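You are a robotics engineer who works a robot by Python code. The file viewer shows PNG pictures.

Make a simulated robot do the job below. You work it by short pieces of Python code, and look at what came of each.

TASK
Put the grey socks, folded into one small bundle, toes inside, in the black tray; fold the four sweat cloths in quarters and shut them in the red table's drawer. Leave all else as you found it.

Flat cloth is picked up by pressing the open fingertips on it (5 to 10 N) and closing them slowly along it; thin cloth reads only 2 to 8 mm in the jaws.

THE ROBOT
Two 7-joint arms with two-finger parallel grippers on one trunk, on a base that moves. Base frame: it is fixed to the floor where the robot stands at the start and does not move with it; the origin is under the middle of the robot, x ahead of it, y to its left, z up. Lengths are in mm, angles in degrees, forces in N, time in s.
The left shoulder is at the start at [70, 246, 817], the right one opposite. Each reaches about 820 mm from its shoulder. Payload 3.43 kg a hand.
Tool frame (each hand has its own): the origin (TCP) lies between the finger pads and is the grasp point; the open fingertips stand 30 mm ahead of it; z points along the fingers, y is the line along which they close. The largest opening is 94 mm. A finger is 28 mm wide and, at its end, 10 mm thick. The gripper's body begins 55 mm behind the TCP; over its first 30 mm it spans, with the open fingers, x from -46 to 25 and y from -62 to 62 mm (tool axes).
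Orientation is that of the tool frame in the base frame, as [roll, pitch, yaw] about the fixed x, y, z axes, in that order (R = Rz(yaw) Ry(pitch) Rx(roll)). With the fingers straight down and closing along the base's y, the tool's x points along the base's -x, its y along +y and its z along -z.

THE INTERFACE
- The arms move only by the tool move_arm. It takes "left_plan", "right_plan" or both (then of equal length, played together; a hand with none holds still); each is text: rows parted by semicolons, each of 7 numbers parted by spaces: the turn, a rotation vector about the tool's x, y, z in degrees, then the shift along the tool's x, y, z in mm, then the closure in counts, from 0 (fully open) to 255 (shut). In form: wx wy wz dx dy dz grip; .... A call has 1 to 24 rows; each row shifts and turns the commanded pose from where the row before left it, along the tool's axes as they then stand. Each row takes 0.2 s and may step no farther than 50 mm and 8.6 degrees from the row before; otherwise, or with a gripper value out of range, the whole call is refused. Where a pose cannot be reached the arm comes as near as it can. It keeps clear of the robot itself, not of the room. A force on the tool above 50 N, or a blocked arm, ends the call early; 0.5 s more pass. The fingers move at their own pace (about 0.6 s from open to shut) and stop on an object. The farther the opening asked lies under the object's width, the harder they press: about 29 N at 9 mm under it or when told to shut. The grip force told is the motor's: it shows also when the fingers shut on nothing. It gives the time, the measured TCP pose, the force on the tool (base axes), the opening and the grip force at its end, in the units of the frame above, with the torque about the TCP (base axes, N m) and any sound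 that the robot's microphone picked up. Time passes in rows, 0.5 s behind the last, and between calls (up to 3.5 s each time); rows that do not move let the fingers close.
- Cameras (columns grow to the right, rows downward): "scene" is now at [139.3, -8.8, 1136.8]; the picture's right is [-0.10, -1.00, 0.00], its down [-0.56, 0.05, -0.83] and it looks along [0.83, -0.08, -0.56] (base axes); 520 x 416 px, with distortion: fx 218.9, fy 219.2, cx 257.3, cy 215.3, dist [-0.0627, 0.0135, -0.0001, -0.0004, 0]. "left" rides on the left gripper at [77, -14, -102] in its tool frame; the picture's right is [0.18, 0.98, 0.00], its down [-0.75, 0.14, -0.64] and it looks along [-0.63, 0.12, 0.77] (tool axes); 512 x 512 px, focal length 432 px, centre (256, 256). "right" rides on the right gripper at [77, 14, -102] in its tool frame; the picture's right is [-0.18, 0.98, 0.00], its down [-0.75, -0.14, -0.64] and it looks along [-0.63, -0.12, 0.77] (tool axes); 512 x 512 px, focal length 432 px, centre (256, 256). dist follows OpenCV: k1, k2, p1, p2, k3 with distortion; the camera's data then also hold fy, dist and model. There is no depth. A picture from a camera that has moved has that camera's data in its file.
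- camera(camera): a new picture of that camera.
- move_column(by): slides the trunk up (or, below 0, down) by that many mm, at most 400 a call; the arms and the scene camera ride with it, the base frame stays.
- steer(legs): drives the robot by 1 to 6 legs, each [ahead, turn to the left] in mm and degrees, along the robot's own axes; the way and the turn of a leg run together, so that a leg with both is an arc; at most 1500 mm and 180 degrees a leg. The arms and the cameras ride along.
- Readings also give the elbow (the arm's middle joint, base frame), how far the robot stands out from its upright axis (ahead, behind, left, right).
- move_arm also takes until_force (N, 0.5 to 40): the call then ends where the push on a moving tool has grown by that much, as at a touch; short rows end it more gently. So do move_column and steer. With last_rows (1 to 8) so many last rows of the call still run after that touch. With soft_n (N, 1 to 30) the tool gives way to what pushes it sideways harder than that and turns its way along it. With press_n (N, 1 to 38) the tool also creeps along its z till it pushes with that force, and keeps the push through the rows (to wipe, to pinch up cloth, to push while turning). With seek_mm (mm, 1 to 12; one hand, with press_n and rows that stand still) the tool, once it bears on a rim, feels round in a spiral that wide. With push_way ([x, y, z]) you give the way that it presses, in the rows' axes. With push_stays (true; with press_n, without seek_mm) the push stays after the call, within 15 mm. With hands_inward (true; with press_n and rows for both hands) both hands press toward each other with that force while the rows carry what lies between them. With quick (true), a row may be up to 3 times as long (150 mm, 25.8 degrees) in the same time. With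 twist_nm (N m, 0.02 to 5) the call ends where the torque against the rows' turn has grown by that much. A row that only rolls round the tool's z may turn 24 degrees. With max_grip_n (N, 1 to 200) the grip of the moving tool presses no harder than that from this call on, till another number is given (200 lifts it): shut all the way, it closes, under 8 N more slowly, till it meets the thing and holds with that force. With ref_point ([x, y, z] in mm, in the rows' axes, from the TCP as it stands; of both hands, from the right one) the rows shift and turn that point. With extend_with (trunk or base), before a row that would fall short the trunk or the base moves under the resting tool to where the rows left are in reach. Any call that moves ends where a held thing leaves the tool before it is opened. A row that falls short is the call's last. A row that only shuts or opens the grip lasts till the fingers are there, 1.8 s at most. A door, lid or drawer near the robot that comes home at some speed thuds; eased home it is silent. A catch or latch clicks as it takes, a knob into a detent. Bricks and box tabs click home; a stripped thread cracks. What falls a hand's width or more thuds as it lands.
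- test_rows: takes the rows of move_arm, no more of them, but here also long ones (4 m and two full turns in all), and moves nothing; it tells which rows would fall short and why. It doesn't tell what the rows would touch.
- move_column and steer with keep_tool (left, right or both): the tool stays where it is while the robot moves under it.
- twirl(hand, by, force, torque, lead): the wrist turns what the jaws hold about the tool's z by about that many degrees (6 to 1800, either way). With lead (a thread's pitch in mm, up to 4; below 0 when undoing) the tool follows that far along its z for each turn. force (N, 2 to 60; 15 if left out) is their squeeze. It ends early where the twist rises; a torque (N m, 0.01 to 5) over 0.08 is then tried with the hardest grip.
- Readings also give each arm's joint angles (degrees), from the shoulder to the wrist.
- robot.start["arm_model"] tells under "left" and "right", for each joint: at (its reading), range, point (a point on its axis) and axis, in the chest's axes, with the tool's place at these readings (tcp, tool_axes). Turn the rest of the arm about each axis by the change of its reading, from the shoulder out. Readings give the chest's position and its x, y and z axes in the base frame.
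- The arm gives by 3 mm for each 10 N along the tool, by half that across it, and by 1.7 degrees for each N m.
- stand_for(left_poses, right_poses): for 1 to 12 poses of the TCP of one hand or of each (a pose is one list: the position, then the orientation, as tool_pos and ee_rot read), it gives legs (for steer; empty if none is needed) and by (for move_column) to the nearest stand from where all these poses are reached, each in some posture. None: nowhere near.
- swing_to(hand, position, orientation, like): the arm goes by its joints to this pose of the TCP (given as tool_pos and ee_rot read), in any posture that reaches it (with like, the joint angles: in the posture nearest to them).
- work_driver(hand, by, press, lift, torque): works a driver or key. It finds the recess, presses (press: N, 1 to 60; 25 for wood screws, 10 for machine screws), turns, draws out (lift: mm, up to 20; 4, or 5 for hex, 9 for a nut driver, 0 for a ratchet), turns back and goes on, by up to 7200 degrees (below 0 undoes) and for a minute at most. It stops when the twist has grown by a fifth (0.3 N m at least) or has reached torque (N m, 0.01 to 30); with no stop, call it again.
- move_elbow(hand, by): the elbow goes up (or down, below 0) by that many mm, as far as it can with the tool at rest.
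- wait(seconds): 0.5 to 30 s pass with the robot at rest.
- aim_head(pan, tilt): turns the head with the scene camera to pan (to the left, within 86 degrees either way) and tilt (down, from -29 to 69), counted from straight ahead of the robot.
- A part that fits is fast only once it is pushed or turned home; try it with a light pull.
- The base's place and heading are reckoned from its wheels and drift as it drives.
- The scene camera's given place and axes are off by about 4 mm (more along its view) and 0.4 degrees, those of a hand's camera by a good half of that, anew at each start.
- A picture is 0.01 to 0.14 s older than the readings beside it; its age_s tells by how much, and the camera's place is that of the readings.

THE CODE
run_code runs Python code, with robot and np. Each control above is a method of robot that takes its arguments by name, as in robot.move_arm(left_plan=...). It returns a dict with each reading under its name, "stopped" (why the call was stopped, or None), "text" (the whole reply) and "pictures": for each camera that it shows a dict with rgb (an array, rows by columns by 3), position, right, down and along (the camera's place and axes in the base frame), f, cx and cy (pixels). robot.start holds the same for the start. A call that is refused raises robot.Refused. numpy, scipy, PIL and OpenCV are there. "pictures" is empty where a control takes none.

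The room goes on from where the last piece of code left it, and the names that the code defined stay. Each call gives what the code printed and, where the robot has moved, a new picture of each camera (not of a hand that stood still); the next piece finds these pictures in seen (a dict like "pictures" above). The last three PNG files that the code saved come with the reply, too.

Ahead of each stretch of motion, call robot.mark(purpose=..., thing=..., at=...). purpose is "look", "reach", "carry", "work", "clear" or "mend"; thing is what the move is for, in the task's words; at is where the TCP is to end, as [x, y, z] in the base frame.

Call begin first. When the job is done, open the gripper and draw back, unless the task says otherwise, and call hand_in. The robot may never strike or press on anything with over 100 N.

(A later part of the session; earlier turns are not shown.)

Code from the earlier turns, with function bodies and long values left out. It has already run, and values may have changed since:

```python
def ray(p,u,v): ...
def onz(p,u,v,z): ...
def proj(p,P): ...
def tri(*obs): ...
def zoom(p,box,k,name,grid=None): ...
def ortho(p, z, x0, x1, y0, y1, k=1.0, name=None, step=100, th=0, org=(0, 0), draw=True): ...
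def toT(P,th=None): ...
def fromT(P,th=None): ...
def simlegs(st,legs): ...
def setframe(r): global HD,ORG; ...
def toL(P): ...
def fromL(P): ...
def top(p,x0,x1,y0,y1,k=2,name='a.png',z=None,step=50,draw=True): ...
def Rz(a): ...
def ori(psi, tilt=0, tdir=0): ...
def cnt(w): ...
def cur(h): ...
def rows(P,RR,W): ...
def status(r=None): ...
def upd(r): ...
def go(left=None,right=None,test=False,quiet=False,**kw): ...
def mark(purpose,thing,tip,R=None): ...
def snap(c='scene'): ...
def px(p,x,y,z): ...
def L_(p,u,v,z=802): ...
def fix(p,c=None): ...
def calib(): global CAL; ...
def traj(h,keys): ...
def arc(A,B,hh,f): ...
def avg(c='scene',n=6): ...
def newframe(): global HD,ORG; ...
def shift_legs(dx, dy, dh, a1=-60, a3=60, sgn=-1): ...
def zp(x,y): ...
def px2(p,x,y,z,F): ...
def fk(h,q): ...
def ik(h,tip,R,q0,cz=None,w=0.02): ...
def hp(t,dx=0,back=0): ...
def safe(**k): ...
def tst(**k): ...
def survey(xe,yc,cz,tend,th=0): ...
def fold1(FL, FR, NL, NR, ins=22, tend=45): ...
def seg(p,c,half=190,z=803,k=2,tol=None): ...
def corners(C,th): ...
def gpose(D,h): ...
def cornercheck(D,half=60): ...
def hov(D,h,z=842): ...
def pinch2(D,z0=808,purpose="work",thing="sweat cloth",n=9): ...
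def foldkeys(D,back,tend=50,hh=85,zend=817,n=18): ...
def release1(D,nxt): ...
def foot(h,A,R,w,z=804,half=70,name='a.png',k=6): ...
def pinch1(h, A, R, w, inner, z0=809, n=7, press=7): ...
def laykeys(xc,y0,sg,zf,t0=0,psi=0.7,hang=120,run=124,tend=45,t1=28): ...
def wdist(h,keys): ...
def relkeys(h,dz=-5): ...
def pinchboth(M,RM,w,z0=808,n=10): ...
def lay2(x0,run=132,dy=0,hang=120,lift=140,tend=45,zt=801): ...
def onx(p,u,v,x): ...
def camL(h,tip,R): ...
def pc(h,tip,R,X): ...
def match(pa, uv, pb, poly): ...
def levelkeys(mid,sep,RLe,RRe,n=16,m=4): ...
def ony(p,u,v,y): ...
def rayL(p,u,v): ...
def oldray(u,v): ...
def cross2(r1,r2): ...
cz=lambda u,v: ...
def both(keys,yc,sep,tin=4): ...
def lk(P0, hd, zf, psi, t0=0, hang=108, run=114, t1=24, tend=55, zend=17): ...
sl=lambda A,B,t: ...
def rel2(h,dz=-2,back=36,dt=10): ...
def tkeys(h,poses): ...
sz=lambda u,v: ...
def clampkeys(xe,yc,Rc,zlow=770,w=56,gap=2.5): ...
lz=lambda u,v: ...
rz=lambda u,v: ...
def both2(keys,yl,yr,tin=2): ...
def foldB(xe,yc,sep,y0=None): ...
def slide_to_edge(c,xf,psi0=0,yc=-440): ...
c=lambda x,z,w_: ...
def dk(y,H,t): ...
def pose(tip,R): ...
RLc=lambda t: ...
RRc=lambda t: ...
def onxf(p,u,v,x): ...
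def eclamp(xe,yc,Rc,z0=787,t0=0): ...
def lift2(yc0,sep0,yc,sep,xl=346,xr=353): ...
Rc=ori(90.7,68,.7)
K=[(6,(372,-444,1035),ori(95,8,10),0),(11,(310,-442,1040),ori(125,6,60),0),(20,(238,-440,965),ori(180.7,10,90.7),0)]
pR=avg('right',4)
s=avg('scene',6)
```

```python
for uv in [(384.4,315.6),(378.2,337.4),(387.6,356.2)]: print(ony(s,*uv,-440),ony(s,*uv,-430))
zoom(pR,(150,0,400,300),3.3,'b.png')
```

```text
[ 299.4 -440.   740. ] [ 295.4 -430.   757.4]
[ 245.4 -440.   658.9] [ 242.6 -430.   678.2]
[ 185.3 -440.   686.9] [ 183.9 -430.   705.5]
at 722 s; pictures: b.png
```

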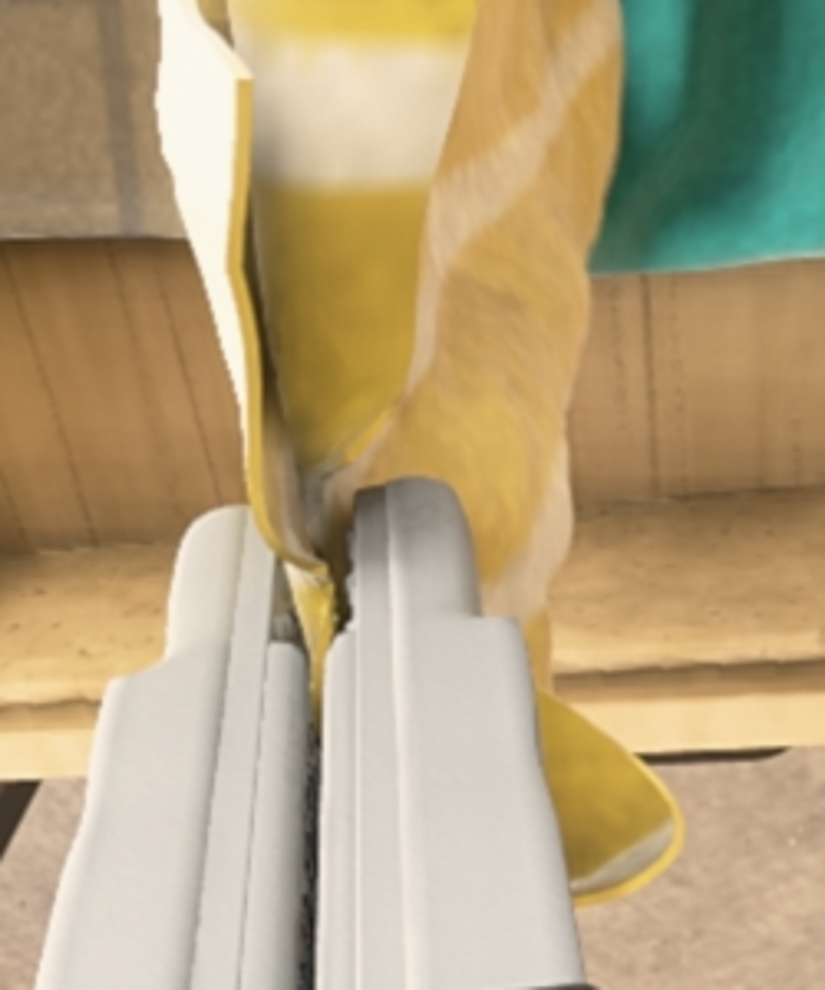

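```python
xc=238
def dk(y,H,t,zf=684): 
    return (xc,y,zf+H), ori(180.7,abs(t),90.7 if t<0 else -89.3)
K=[]
for n,y,H,t in [(2,-440,252,-7),(4,-440,230,-4),(8,-490,212,0),(10,-520,192,0),(14,-560,152,0),(18,-590,114,0)]:
    p,R=dk(y,H,t);K.append((n,p,R,0))
mark('work','yellow striped sweat cloth',K[-1][1],K[-1][2])
r=safe(right=K)
s=avg('scene',4);zoom(s,(300,250,520,416),4,'a.png');top(s,50,400,-700,-200,2,'c.png',z=686)
```

```text
left tip [468.9 201.3 900.8] z [0.01, -0.17, -0.98] y [1.0, 0.01, 0.01] F [ 0.5  0.3 -0.4] w 49.1 gf 0.1 q [128.5, 36.1, 26.1, 110.1, -44.7, -46.4, -37.7] elb [ 275.1  406.9 1337. ]
right tip [ 238.2 -589.6  797.2] z [0.0, 0.0, -1.0] y [0.01, -1.0, 0.0] F [ 0.5 -0.1 -0.5] w 6.2 gf 23.6 q [123.4, 132.4, 45.8, 105.4, -87.5, -95.2, -167.9] elb [ -69.1 -474.6 1091. ]
t 726.1 stopped None chest [  -0.3   -0.2 1207. ]
TEXT ["right joints allow a turn about the tool's z of: [340.0, 0.0]", 'stops so far: 1']
at 726 s; pictures: scene, right, a.png, c.png
```

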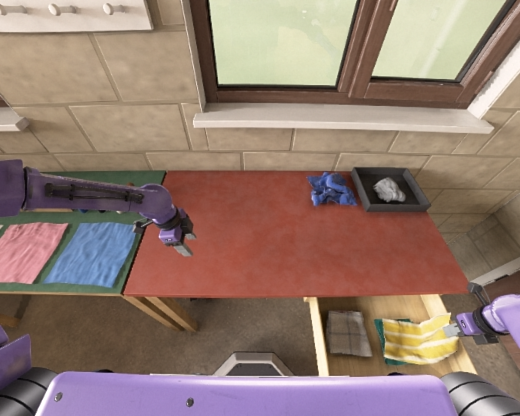

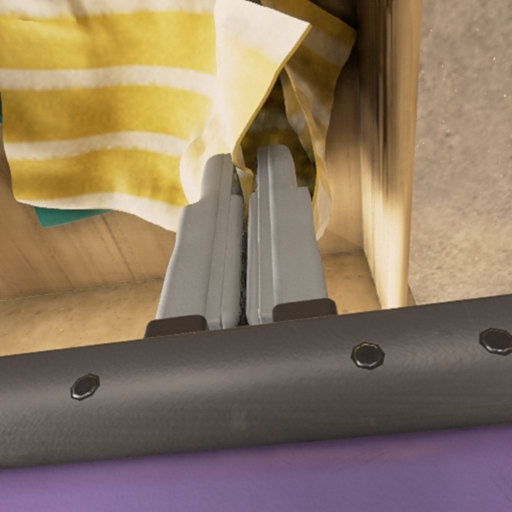

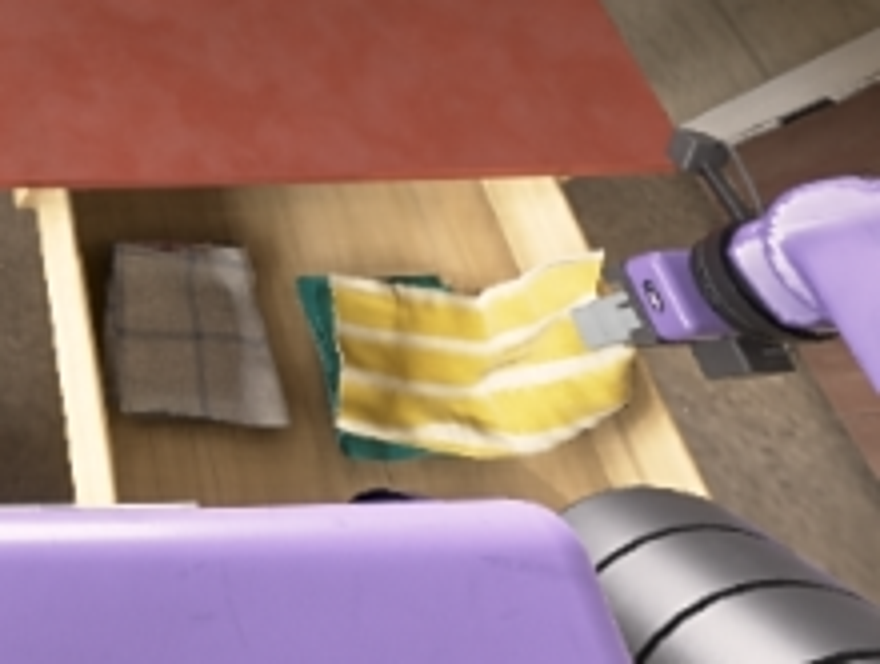

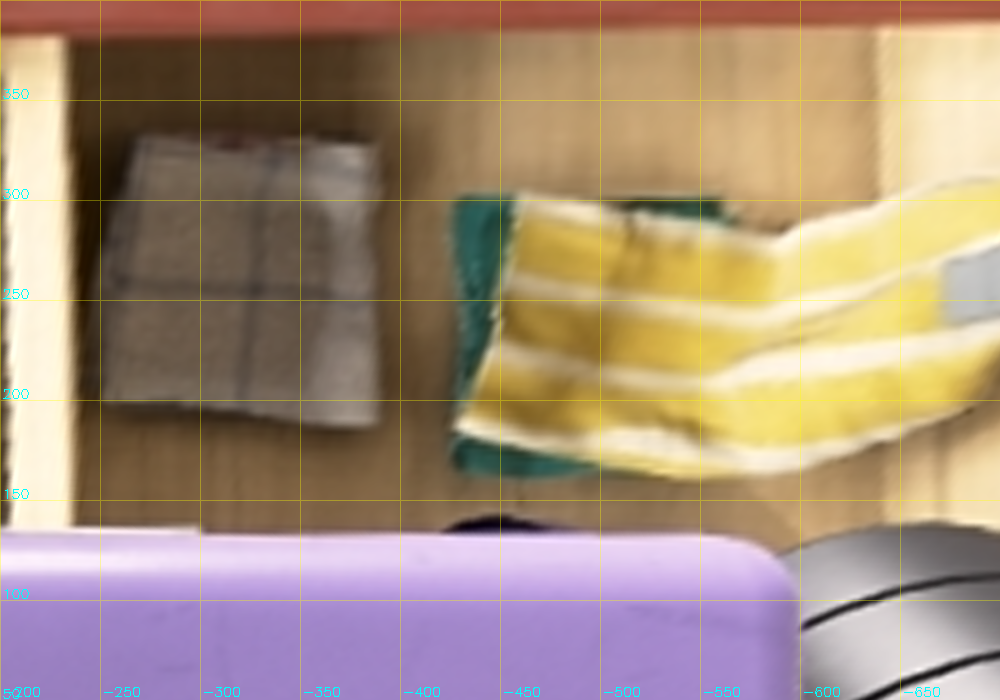

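```python
pR=avg('right',6);zoom(pR,(150,0,430,300),3.3,'b.png');s=avg('scene',8);zoom(s,(370,295,480,375),10,'a.png')
for uv in [(355,31),(311,24),(330,200),(322,236)]:
    print(uv,[L_(pR,*uv,z).round() for z in (790,760,730,700)])
```

```text
(355, 31) [array([ 280., -626.,  790.]), array([ 272., -631.,  760.]), array([ 265., -636.,  730.]), array([ 257., -641.,  700.])]
(311, 24) [array([ 284., -613.,  790.]), array([ 277., -616.,  760.]), array([ 270., -618.,  730.]), array([ 264., -620.,  700.])]
(330, 200) [array([ 223., -615.,  790.]), array([ 203., -617.,  760.]), array([ 183., -620.,  730.]), array([ 163., -623.,  700.])]
(322, 236) [array([ 206., -611.,  790.]), array([ 183., -612.,  760.]), array([ 159., -614.,  730.]), array([ 136., -615.,  700.])]
at 726 s; pictures: b.png, a.png
```

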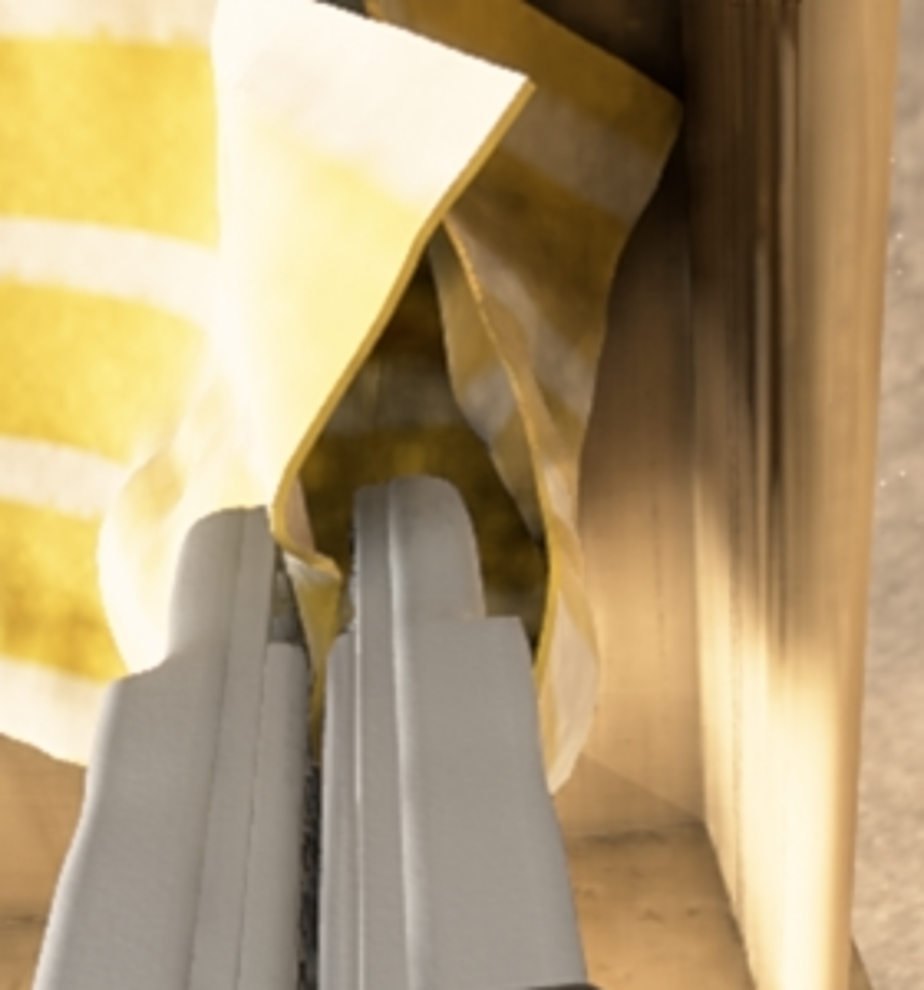

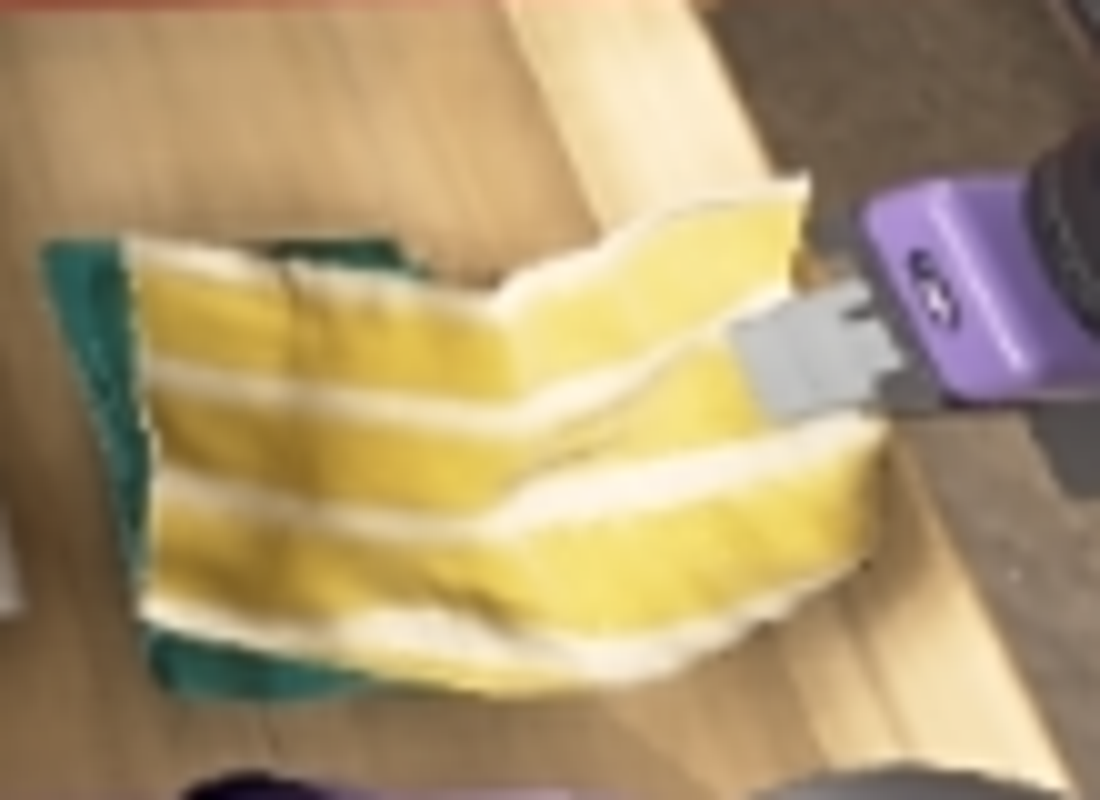

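```python
mark('mend','yellow striped sweat cloth',(400,-400,1075),ori(100,3,30))
K=[(4,(238,-548,850),ori(180.7),0),(9,(242,-480,925),ori(178,3,90),0),(15,(300,-445,1060),ori(140,4,70),0),(22,(400,-400,1085),ori(92,0,30),0)]
r=safe(right=K)
pR=avg('right',4);s=avg('scene',6);zoom(s,(300,180,520,400),4.5,'a.png')
```

```text
left tip [468.6 201.3 900.9] z [0.01, -0.17, -0.98] y [1.0, 0.01, 0.01] F [ 0.4 -0.6 -0.7] w 49.1 gf 0.1 q [128.5, 36.1, 26.1, 110.1, -44.7, -46.4, -37.7] elb [ 275.1  406.9 1337. ]
right tip [ 400.1 -401.3 1086. ] z [0.0, 0.0, -1.0] y [-1.0, -0.03, -0.0] F [-0.4 -0.6  0.1] w 6.5 gf 24.1 q [86.2, 88.6, 110.8, 117.1, -33.5, -132.5, -13.7] elb [ 104.8 -535.3 1215. ]
t 731.2 stopped None chest [  -0.6   -0.1 1207.1]
TEXT ["right joints allow a turn about the tool's z of: [180.0, -160.0]", 'stops so far: 1']
at 732 s; pictures: scene, right, a.png
```

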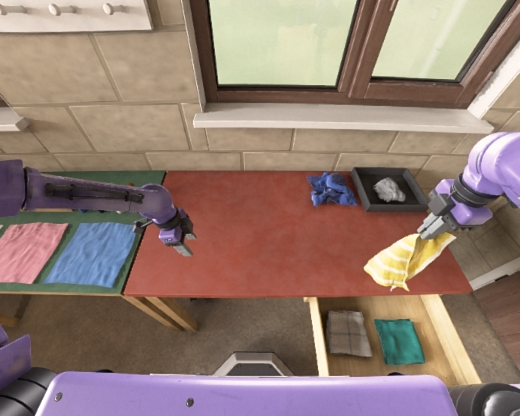

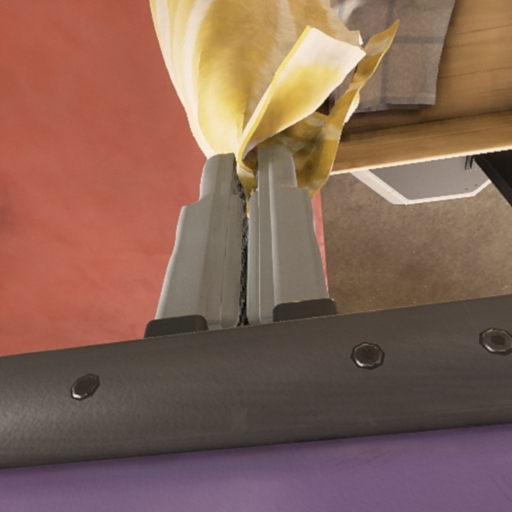

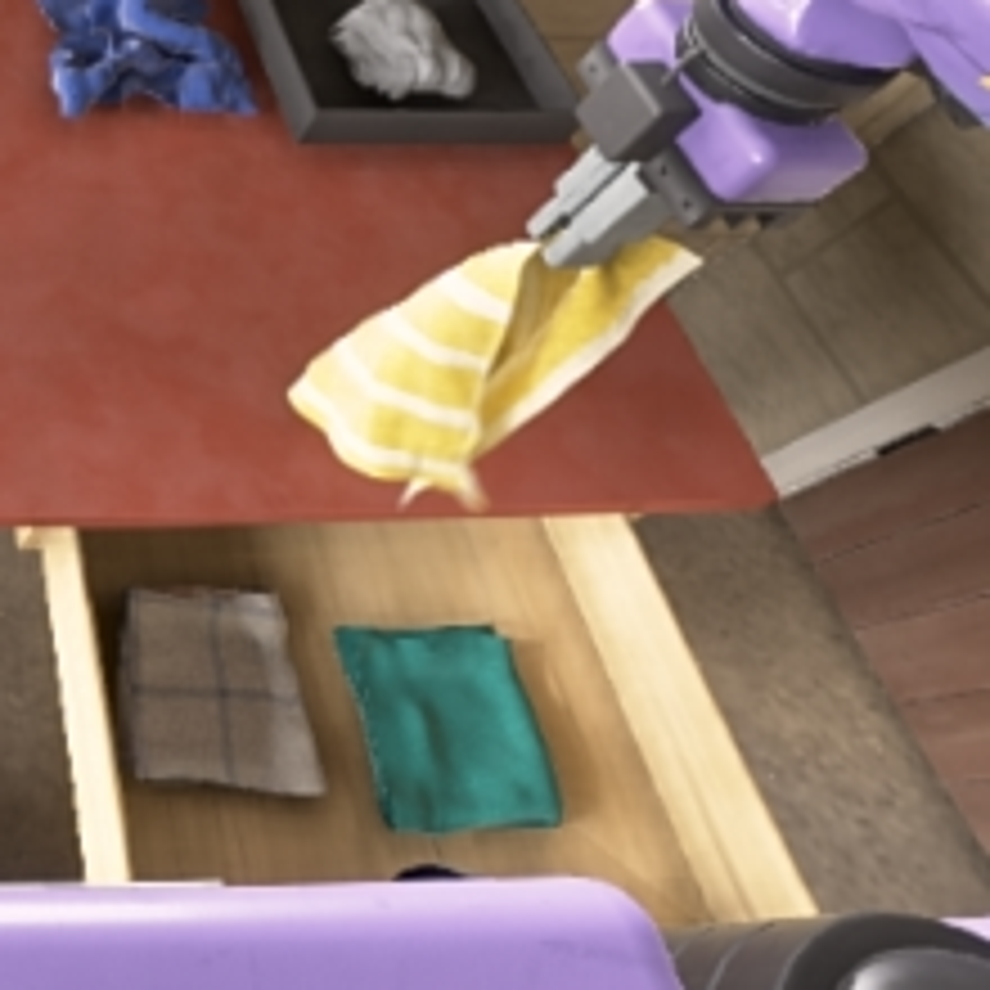

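```python
pL=avg('left',4);s=avg('scene',8);zoom(s,(355,220,465,300),10,'a.png');zoom(pR,(130,0,430,240),3.5,'b.png')
for uvR,uvS in [((400,19),(407.3,292.4)),((366,53),(455.8,237.8))]:
    X,e=tri((pR,*uvR),(s,*uvS));print(toL(X).round(),e)
```

```text
[ 313. -410.  937.] [1.4, 1.4]
[ 370. -447. 1115.] [2.1, 2.1]
at 735 s; pictures: a.png, b.png
```

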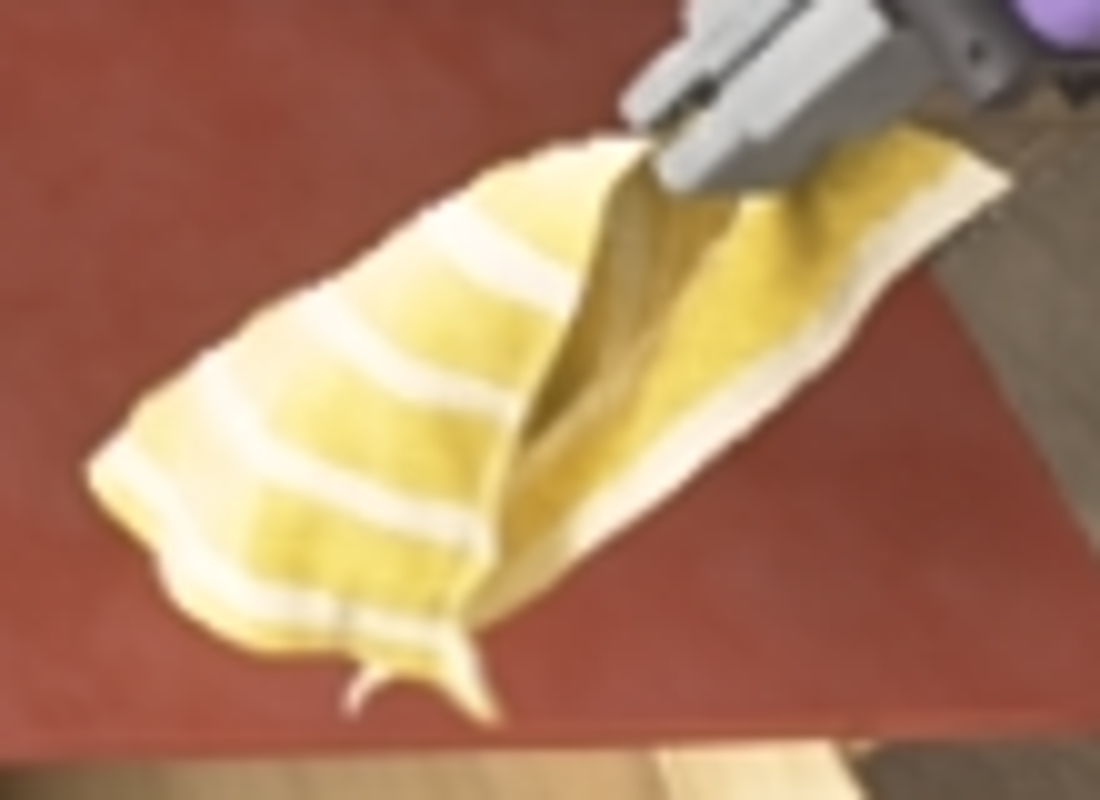

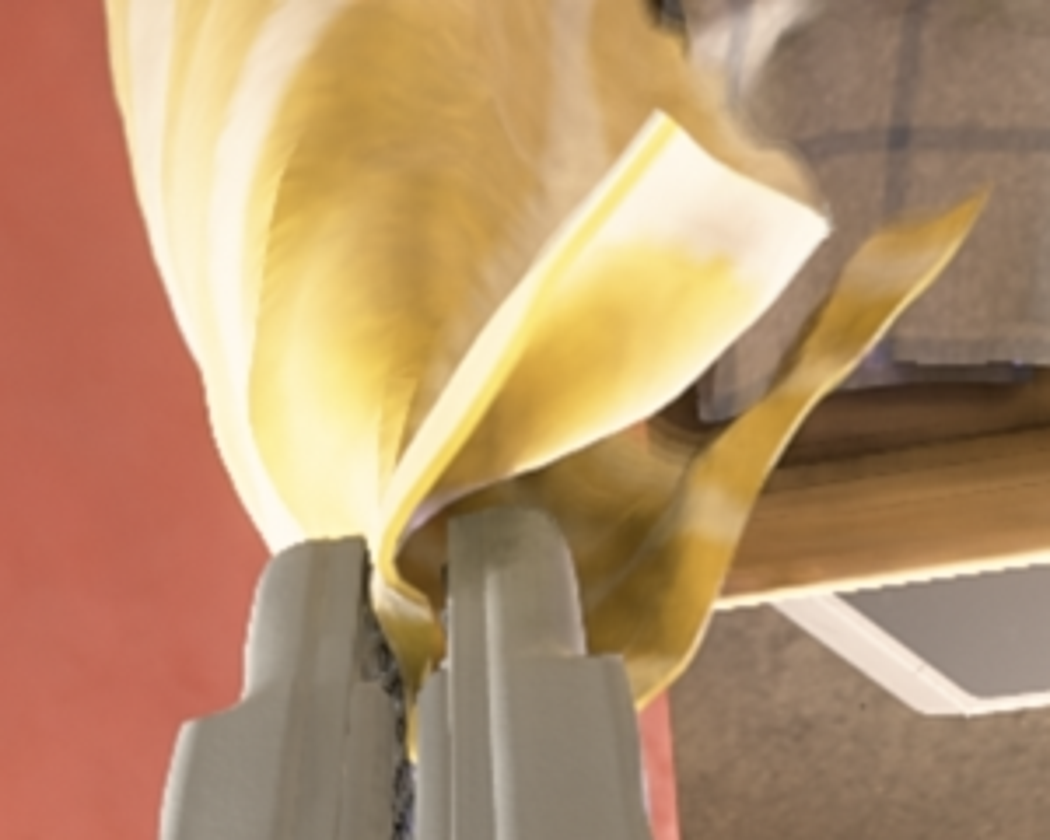

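```python
RLm=ori(-60,68,-60)
mark('mend','yellow striped sweat cloth',(440,85,1005),RLm)
r=safe(right=[(8,(440,-250,1120),ori(40),0),(19,(455,-80,1130),ori(-23),0)],left=[(6,(462,180,930),ori(-84,24,-80),40),(19,(440,85,1005),RLm,30)])
robot.wait(seconds=1)
pL=avg('left',4);pR=avg('right',3);s=avg('scene',6);zoom(s,(200,160,360,300),6,'a.png')
```

```text
left tip [ 439.7   85.3 1004.5] z [0.46, -0.81, -0.38] y [0.87, 0.49, -0.0] F [-0.4 -0.8 -2.2] w 28.9 gf 0.1 q [114.4, 73.1, 39.9, 135.3, -54.3, 2.5, -50.8] elb [ 171.8  518.1 1228. ]
right tip [ 454.7  -79.  1128.8] z [-0.0, -0.0, -1.0] y [0.39, 0.92, -0.0] F [ 0.6 -0.7 -0.6] w 2.4 gf 12.6 q [114.2, 32.7, 85.6, 100.9, -29.1, -116.6, 130.2] elb [ 307.3 -377.5 1311. ]
t 740.3 stopped None chest [  -0.3    0.4 1206.3]
TEXT ["left joints allow a turn about the tool's z of: [150.0, -360.0]", "right joints allow a turn about the tool's z of: [110.0, -340.0]", 'stops so far: 1']
at 742 s; pictures: scene, right, left, a.png
```

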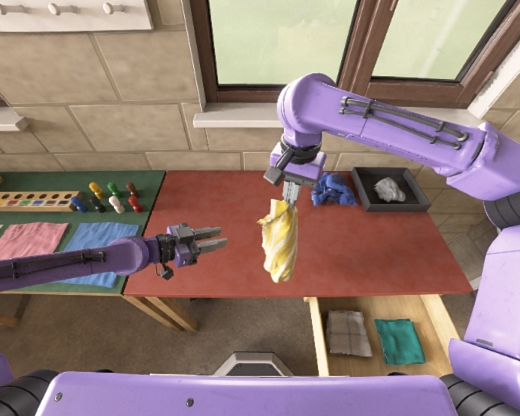

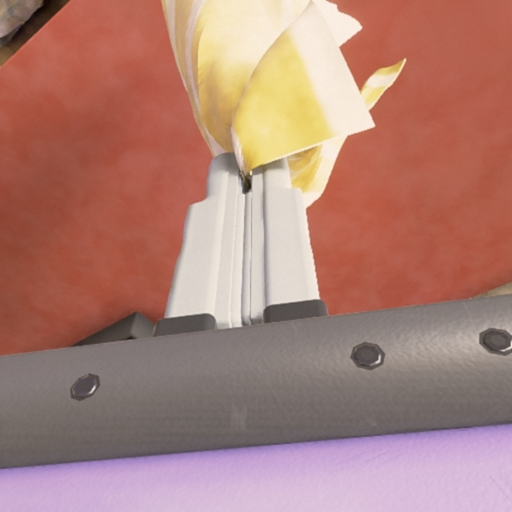

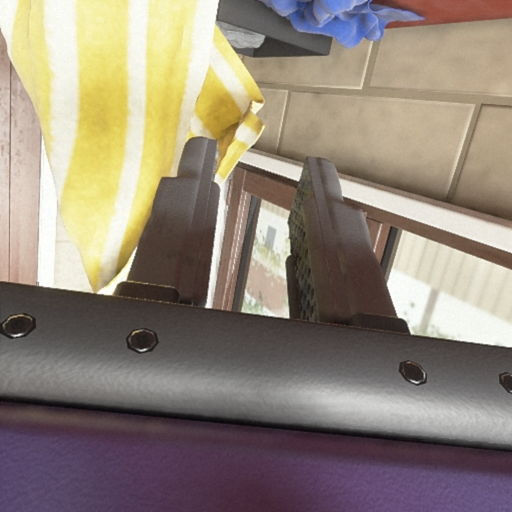

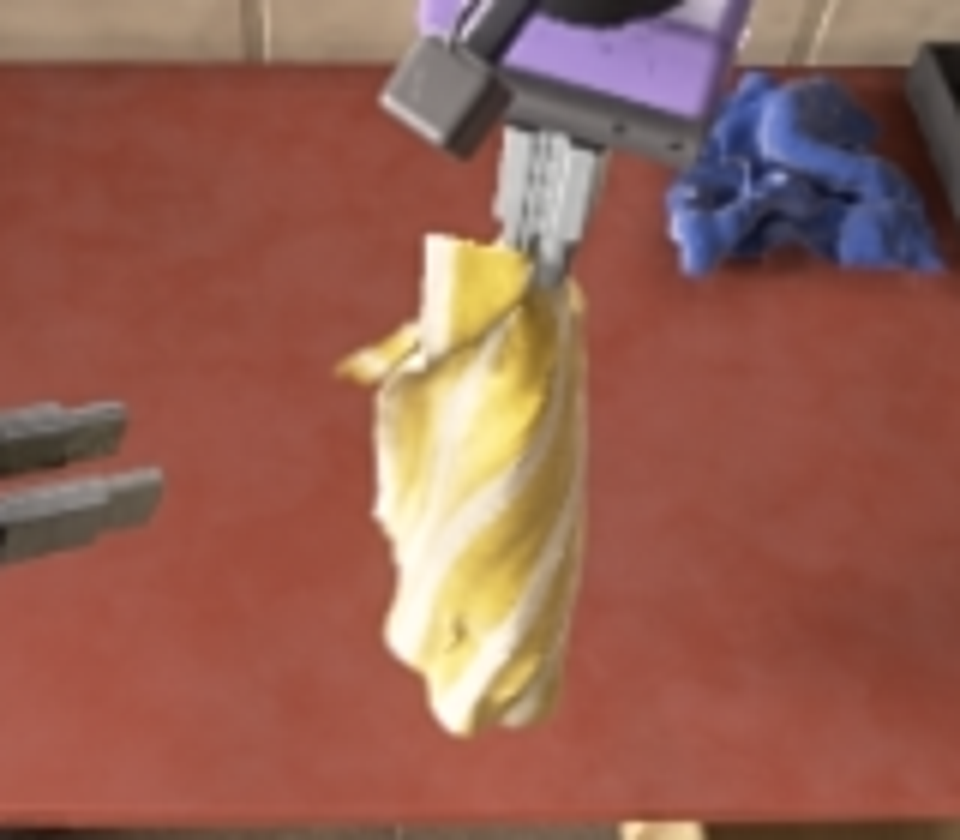

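```python
zoom(pL,(160,0,320,200),5,'a.png');zoom(pR,(290,0,430,200),5,'b.png');zoom(s,(245,195,300,250),16,'c.png')
for uvL in [(265,103),(264,125),(250,100)]:
    X,e=tri((pR,406,60),(s,255.8,222),(pL,*uvL));print(toL(X).round(1),e)
```

```text
[504.3  -4.3 975.4] [2.9, 3.8, 6.4]
[501.2  -3.8 985. ] [1.2, 0.6, 1.9]
[500.3  -5.6 977.6] [5.6, 6.0, 11.6]
at 742 s; pictures: a.png, b.png, c.png
```

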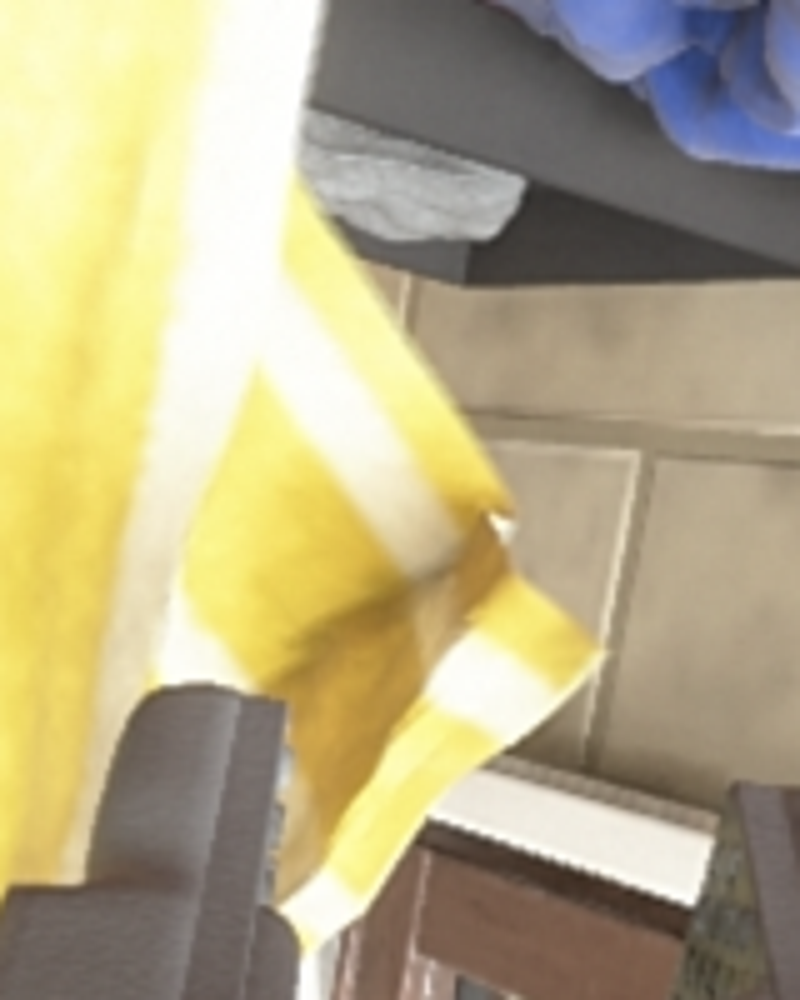

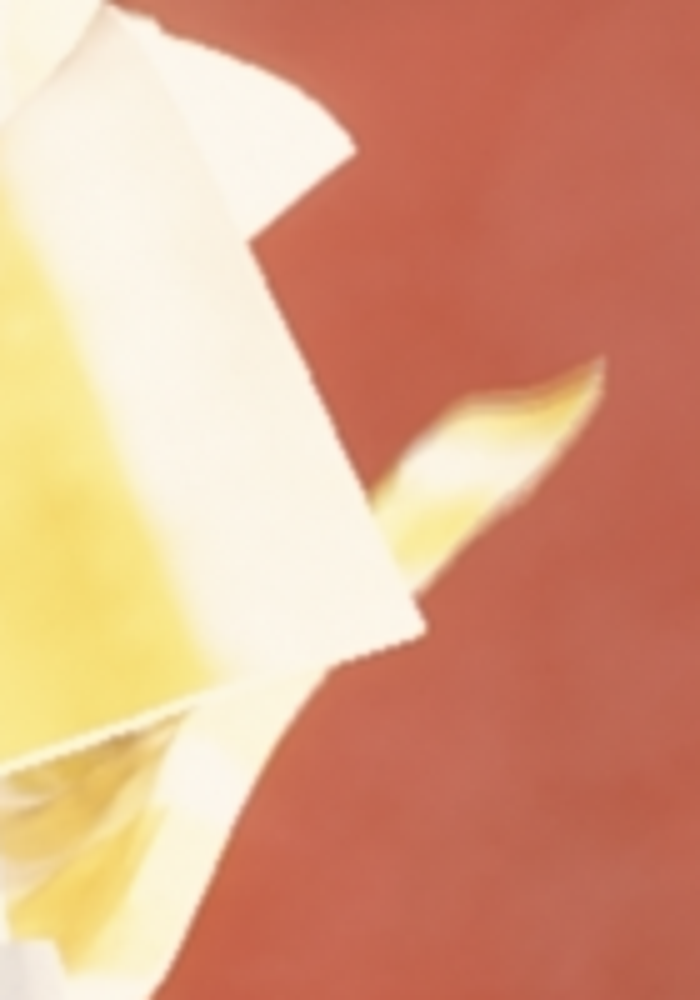

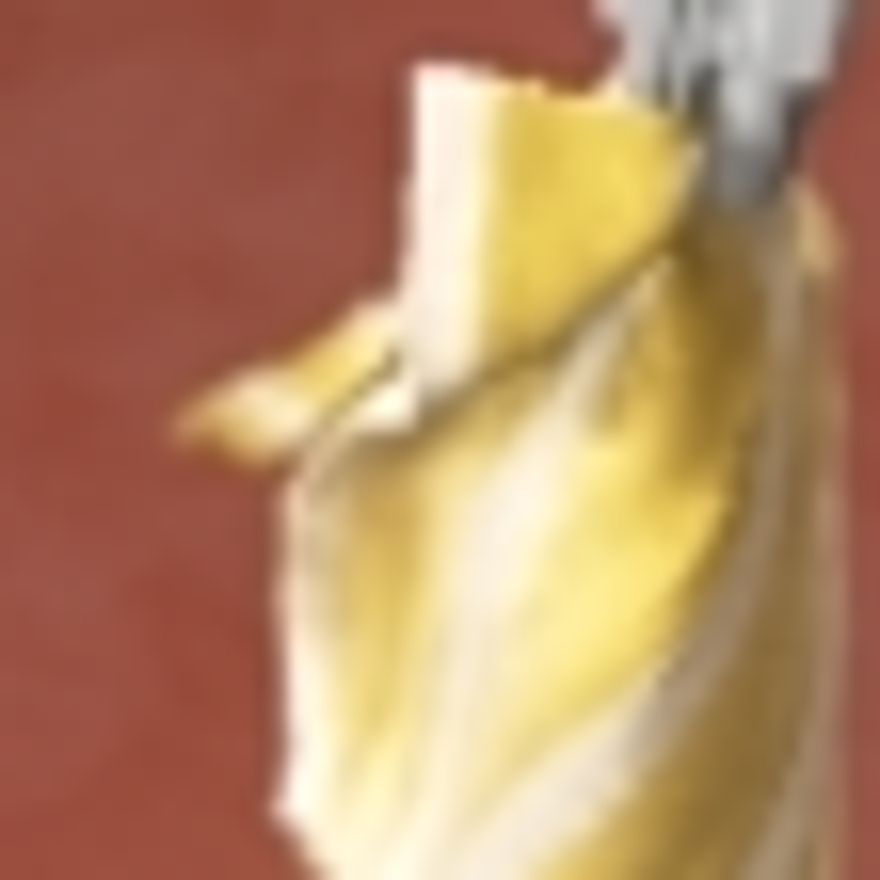

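```python
robot.wait(seconds=2)
pL=avg('left',3);pR=avg('right',3);s=avg('scene',5)
zoom(pL,(160,0,320,200),5,'a.png');zoom(pR,(290,0,430,200),5,'b.png');zoom(s,(245,195,300,250),16,'c.png')
```

```text
at 746 s; pictures: scene, a.png, b.png, c.png
```

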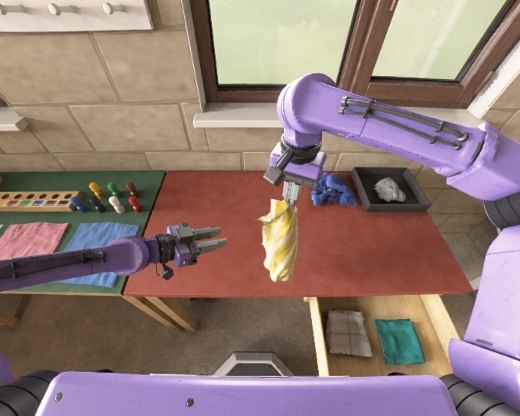

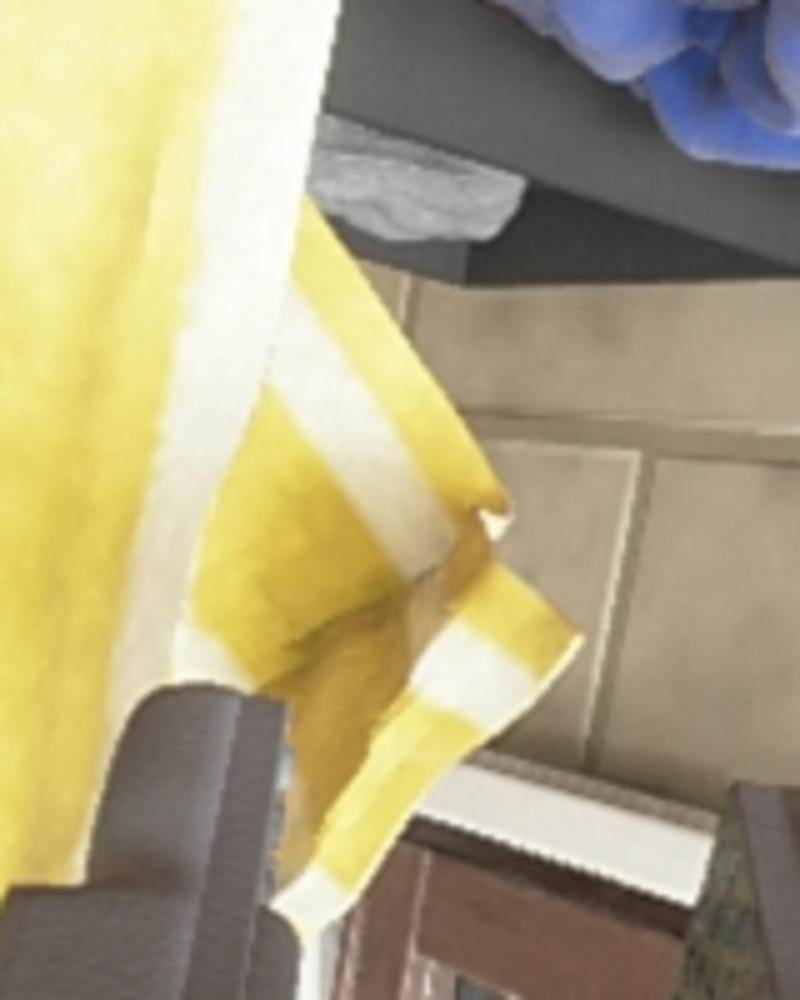

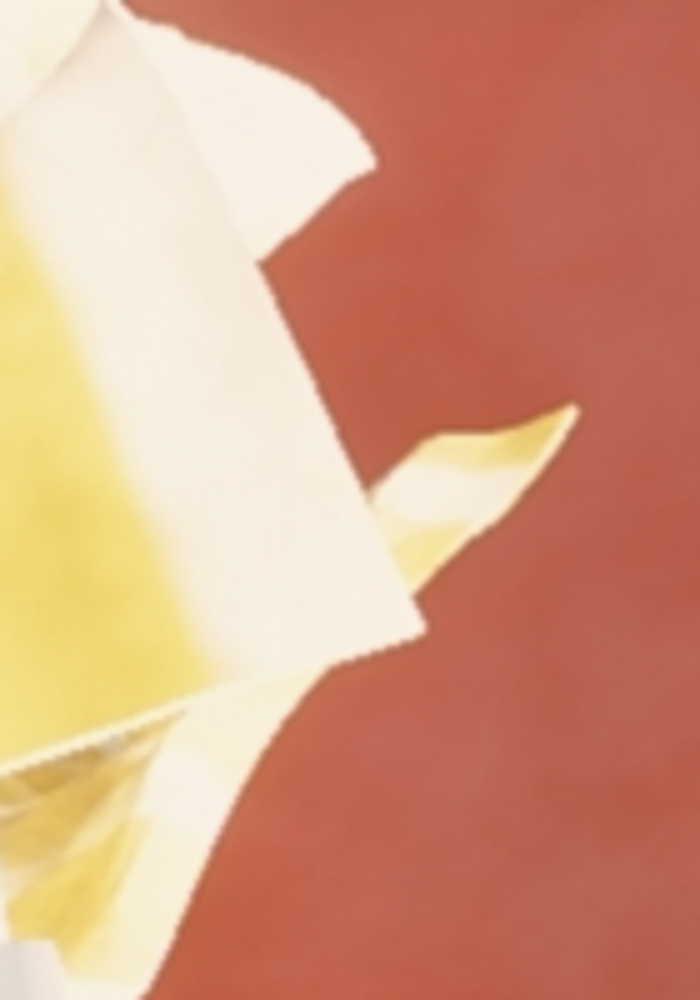

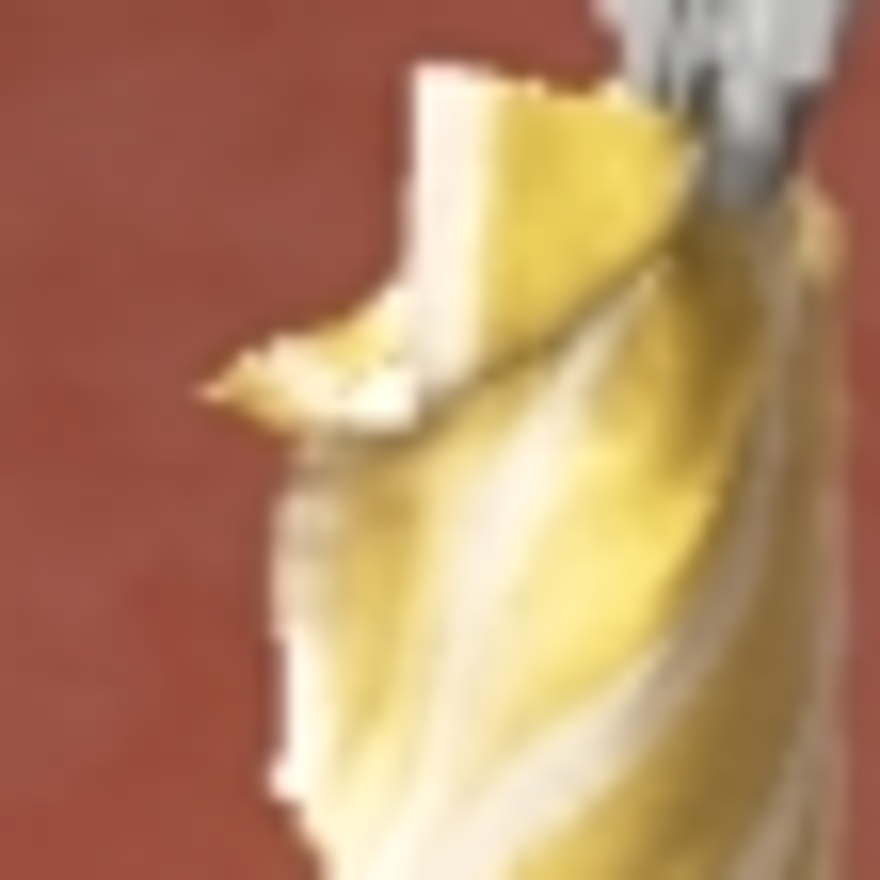

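```python
zl=lambda u,v:(160+u/5,v/5);zr=lambda u,v:(290+u/5,v/5);zs=lambda u,v:(245+u/16,195+v/16)
X,e=tri((pL,*zl(583,637)),(pR,*zr(579,408)),(s,*zs(195,390)));D=toL(X);print('D',D.round(1),e)
X,e=tri((pL,*zl(583,637)),(pR,*zr(579,408)));print(toL(X).round(1),e)
X,e=tri((pL,*zl(495,560)),(pR,*zr(432,436)));E2=toL(X);print('kink on side edge',E2.round(1),e)
X,e=tri((pL,*zl(490,738)),(pR,*zr(500,520)));E1=toL(X);print('top edge 1',E1.round(1),e)
print(match(pL,zl(348,895),pR,[zr(500,520),zr(415,598),zr(330,668),zr(260,750)]))
print(match(pL,zl(305,940),pR,[zr(500,520),zr(415,598),zr(330,668),zr(260,750)]))
print('white corner',match(pR,zr(378,165),pL,[(225,0),(215,60),(200,120)]))
```

```text
D [512.8  -8.  984.6] [1.1, 1.7, 1.0]
[513.3  -8.7 984.9] [1.3, 1.3]
kink on side edge [509.6 -24.8 977.7] [1.2, 1.2]
top edge 1 [513.4 -23.4 999.5] [2.1, 2.1]
(array([ 510.5,  -50.7, 1024.4]), 0.0, array([350.7, 139.8]))
(array([ 508.8,  -56.8, 1032.5]), 0.4, array([342.5, 149.4]))
white corner (array([470.4, -19.3, 989. ]), 3.9, array([200., 120.]))
at 746 s; pictures: none, as the robot has not moved
```

```python
Rg=ori(-95,46,-95);T=D+17*Rg[:,2]-14*Rg[:,0]+[0.5,0,0];print(T.round(1))
mark('mend','yellow striped sweat cloth',T,Rg)
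r=safe(left=[(5,T-70*Rg[:,2]+[-8,10,-8],ori(-88,50,-88),26),(8,T-38*Rg[:,2],Rg,24),(12,T,Rg,22),(13,T,Rg,0),(16,None,None,0)],right=[(16,None,None,0)])
pL=avg('left',3);zoom(pL,(150,0,380,280),3.5,'a.png')
```

```text
[511.4 -29.9 982.8]
left tip [511.8 -29.9 982.3] z [-0.06, -0.72, -0.7] y [1.0, -0.08, -0.0] F [-1.   1.9 -0.8] w 1.9 gf 29.2 q [100.4, 32.1, 65.4, 92.3, -26.0, -46.9, -51.6] elb [ 326.7  377.3 1241. ]
right tip [ 454.7  -79.3 1128.7] z [-0.01, -0.0, -1.0] y [0.39, 0.92, -0.0] F [ 0.3 -0.6 -0.4] w 2.4 gf 13.7 q [114.2, 32.7, 85.6, 101.0, -29.1, -116.6, 130.2] elb [ 307.3 -377.5 1311. ]
t 749.8 stopped None chest [  -0.1    0.2 1206.3]
TEXT ["left joints allow a turn about the tool's z of: [140.0, -280.0]", "right joints allow a turn about the tool's z of: [110.0, -340.0]", 'stops so far: 1']
at 750 s; pictures: scene, left, a.png
```

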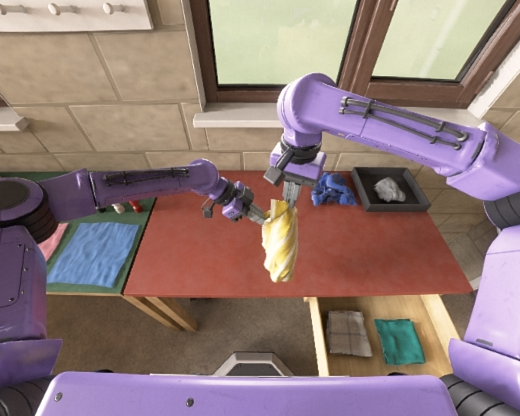

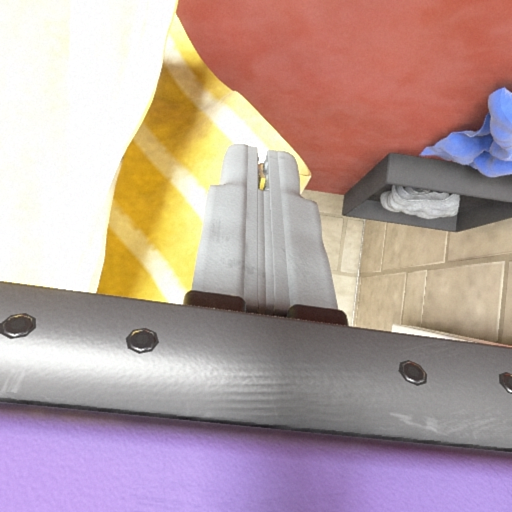

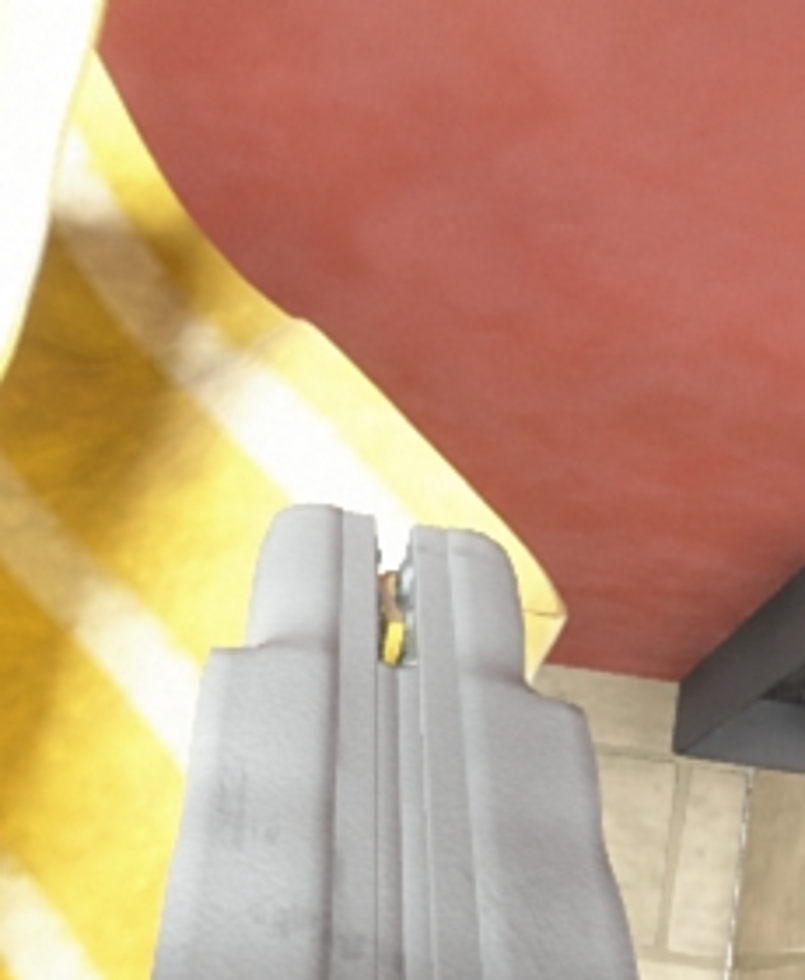

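```python
K=levelkeys((500,-5,1095),172,ori(-90,3,-90),ori(90,3,90),n=18,m=6)
mark('mend','yellow striped sweat cloth',(500,-91,1095))
r=safe(**K)
s=avg('scene',4);zoom(s,(170,120,420,320),4,'a.png')
```

```text
left tip [ 499.8   81.4 1095.5] z [-0.0, -0.06, -1.0] y [1.0, -0.0, 0.0] F [ 0.6 -0.3 -0.7] w 1.9 gf 29.4 q [135.4, 22.1, 51.1, 94.3, -21.6, -84.5, -15.1] elb [ 277.1  333.9 1390. ]
right tip [ 499.8  -91.3 1095.1] z [0.0, 0.05, -1.0] y [-1.0, -0.0, -0.0] F [ 0.   0.3 -1. ] w 2.4 gf 12.4 q [85.1, 30.3, 113.4, 95.2, -37.9, -139.4, 27.4] elb [ 333.  -368.4 1196. ]
t 754.1 stopped None chest [  -0.2    0.2 1206.3]
TEXT ["left joints allow a turn about the tool's z of: [220.0, -210.0]", "right joints allow a turn about the tool's z of: [230.0, -210.0]", 'stops so far: 1']
at 754 s; pictures: scene, right, left, a.png
```

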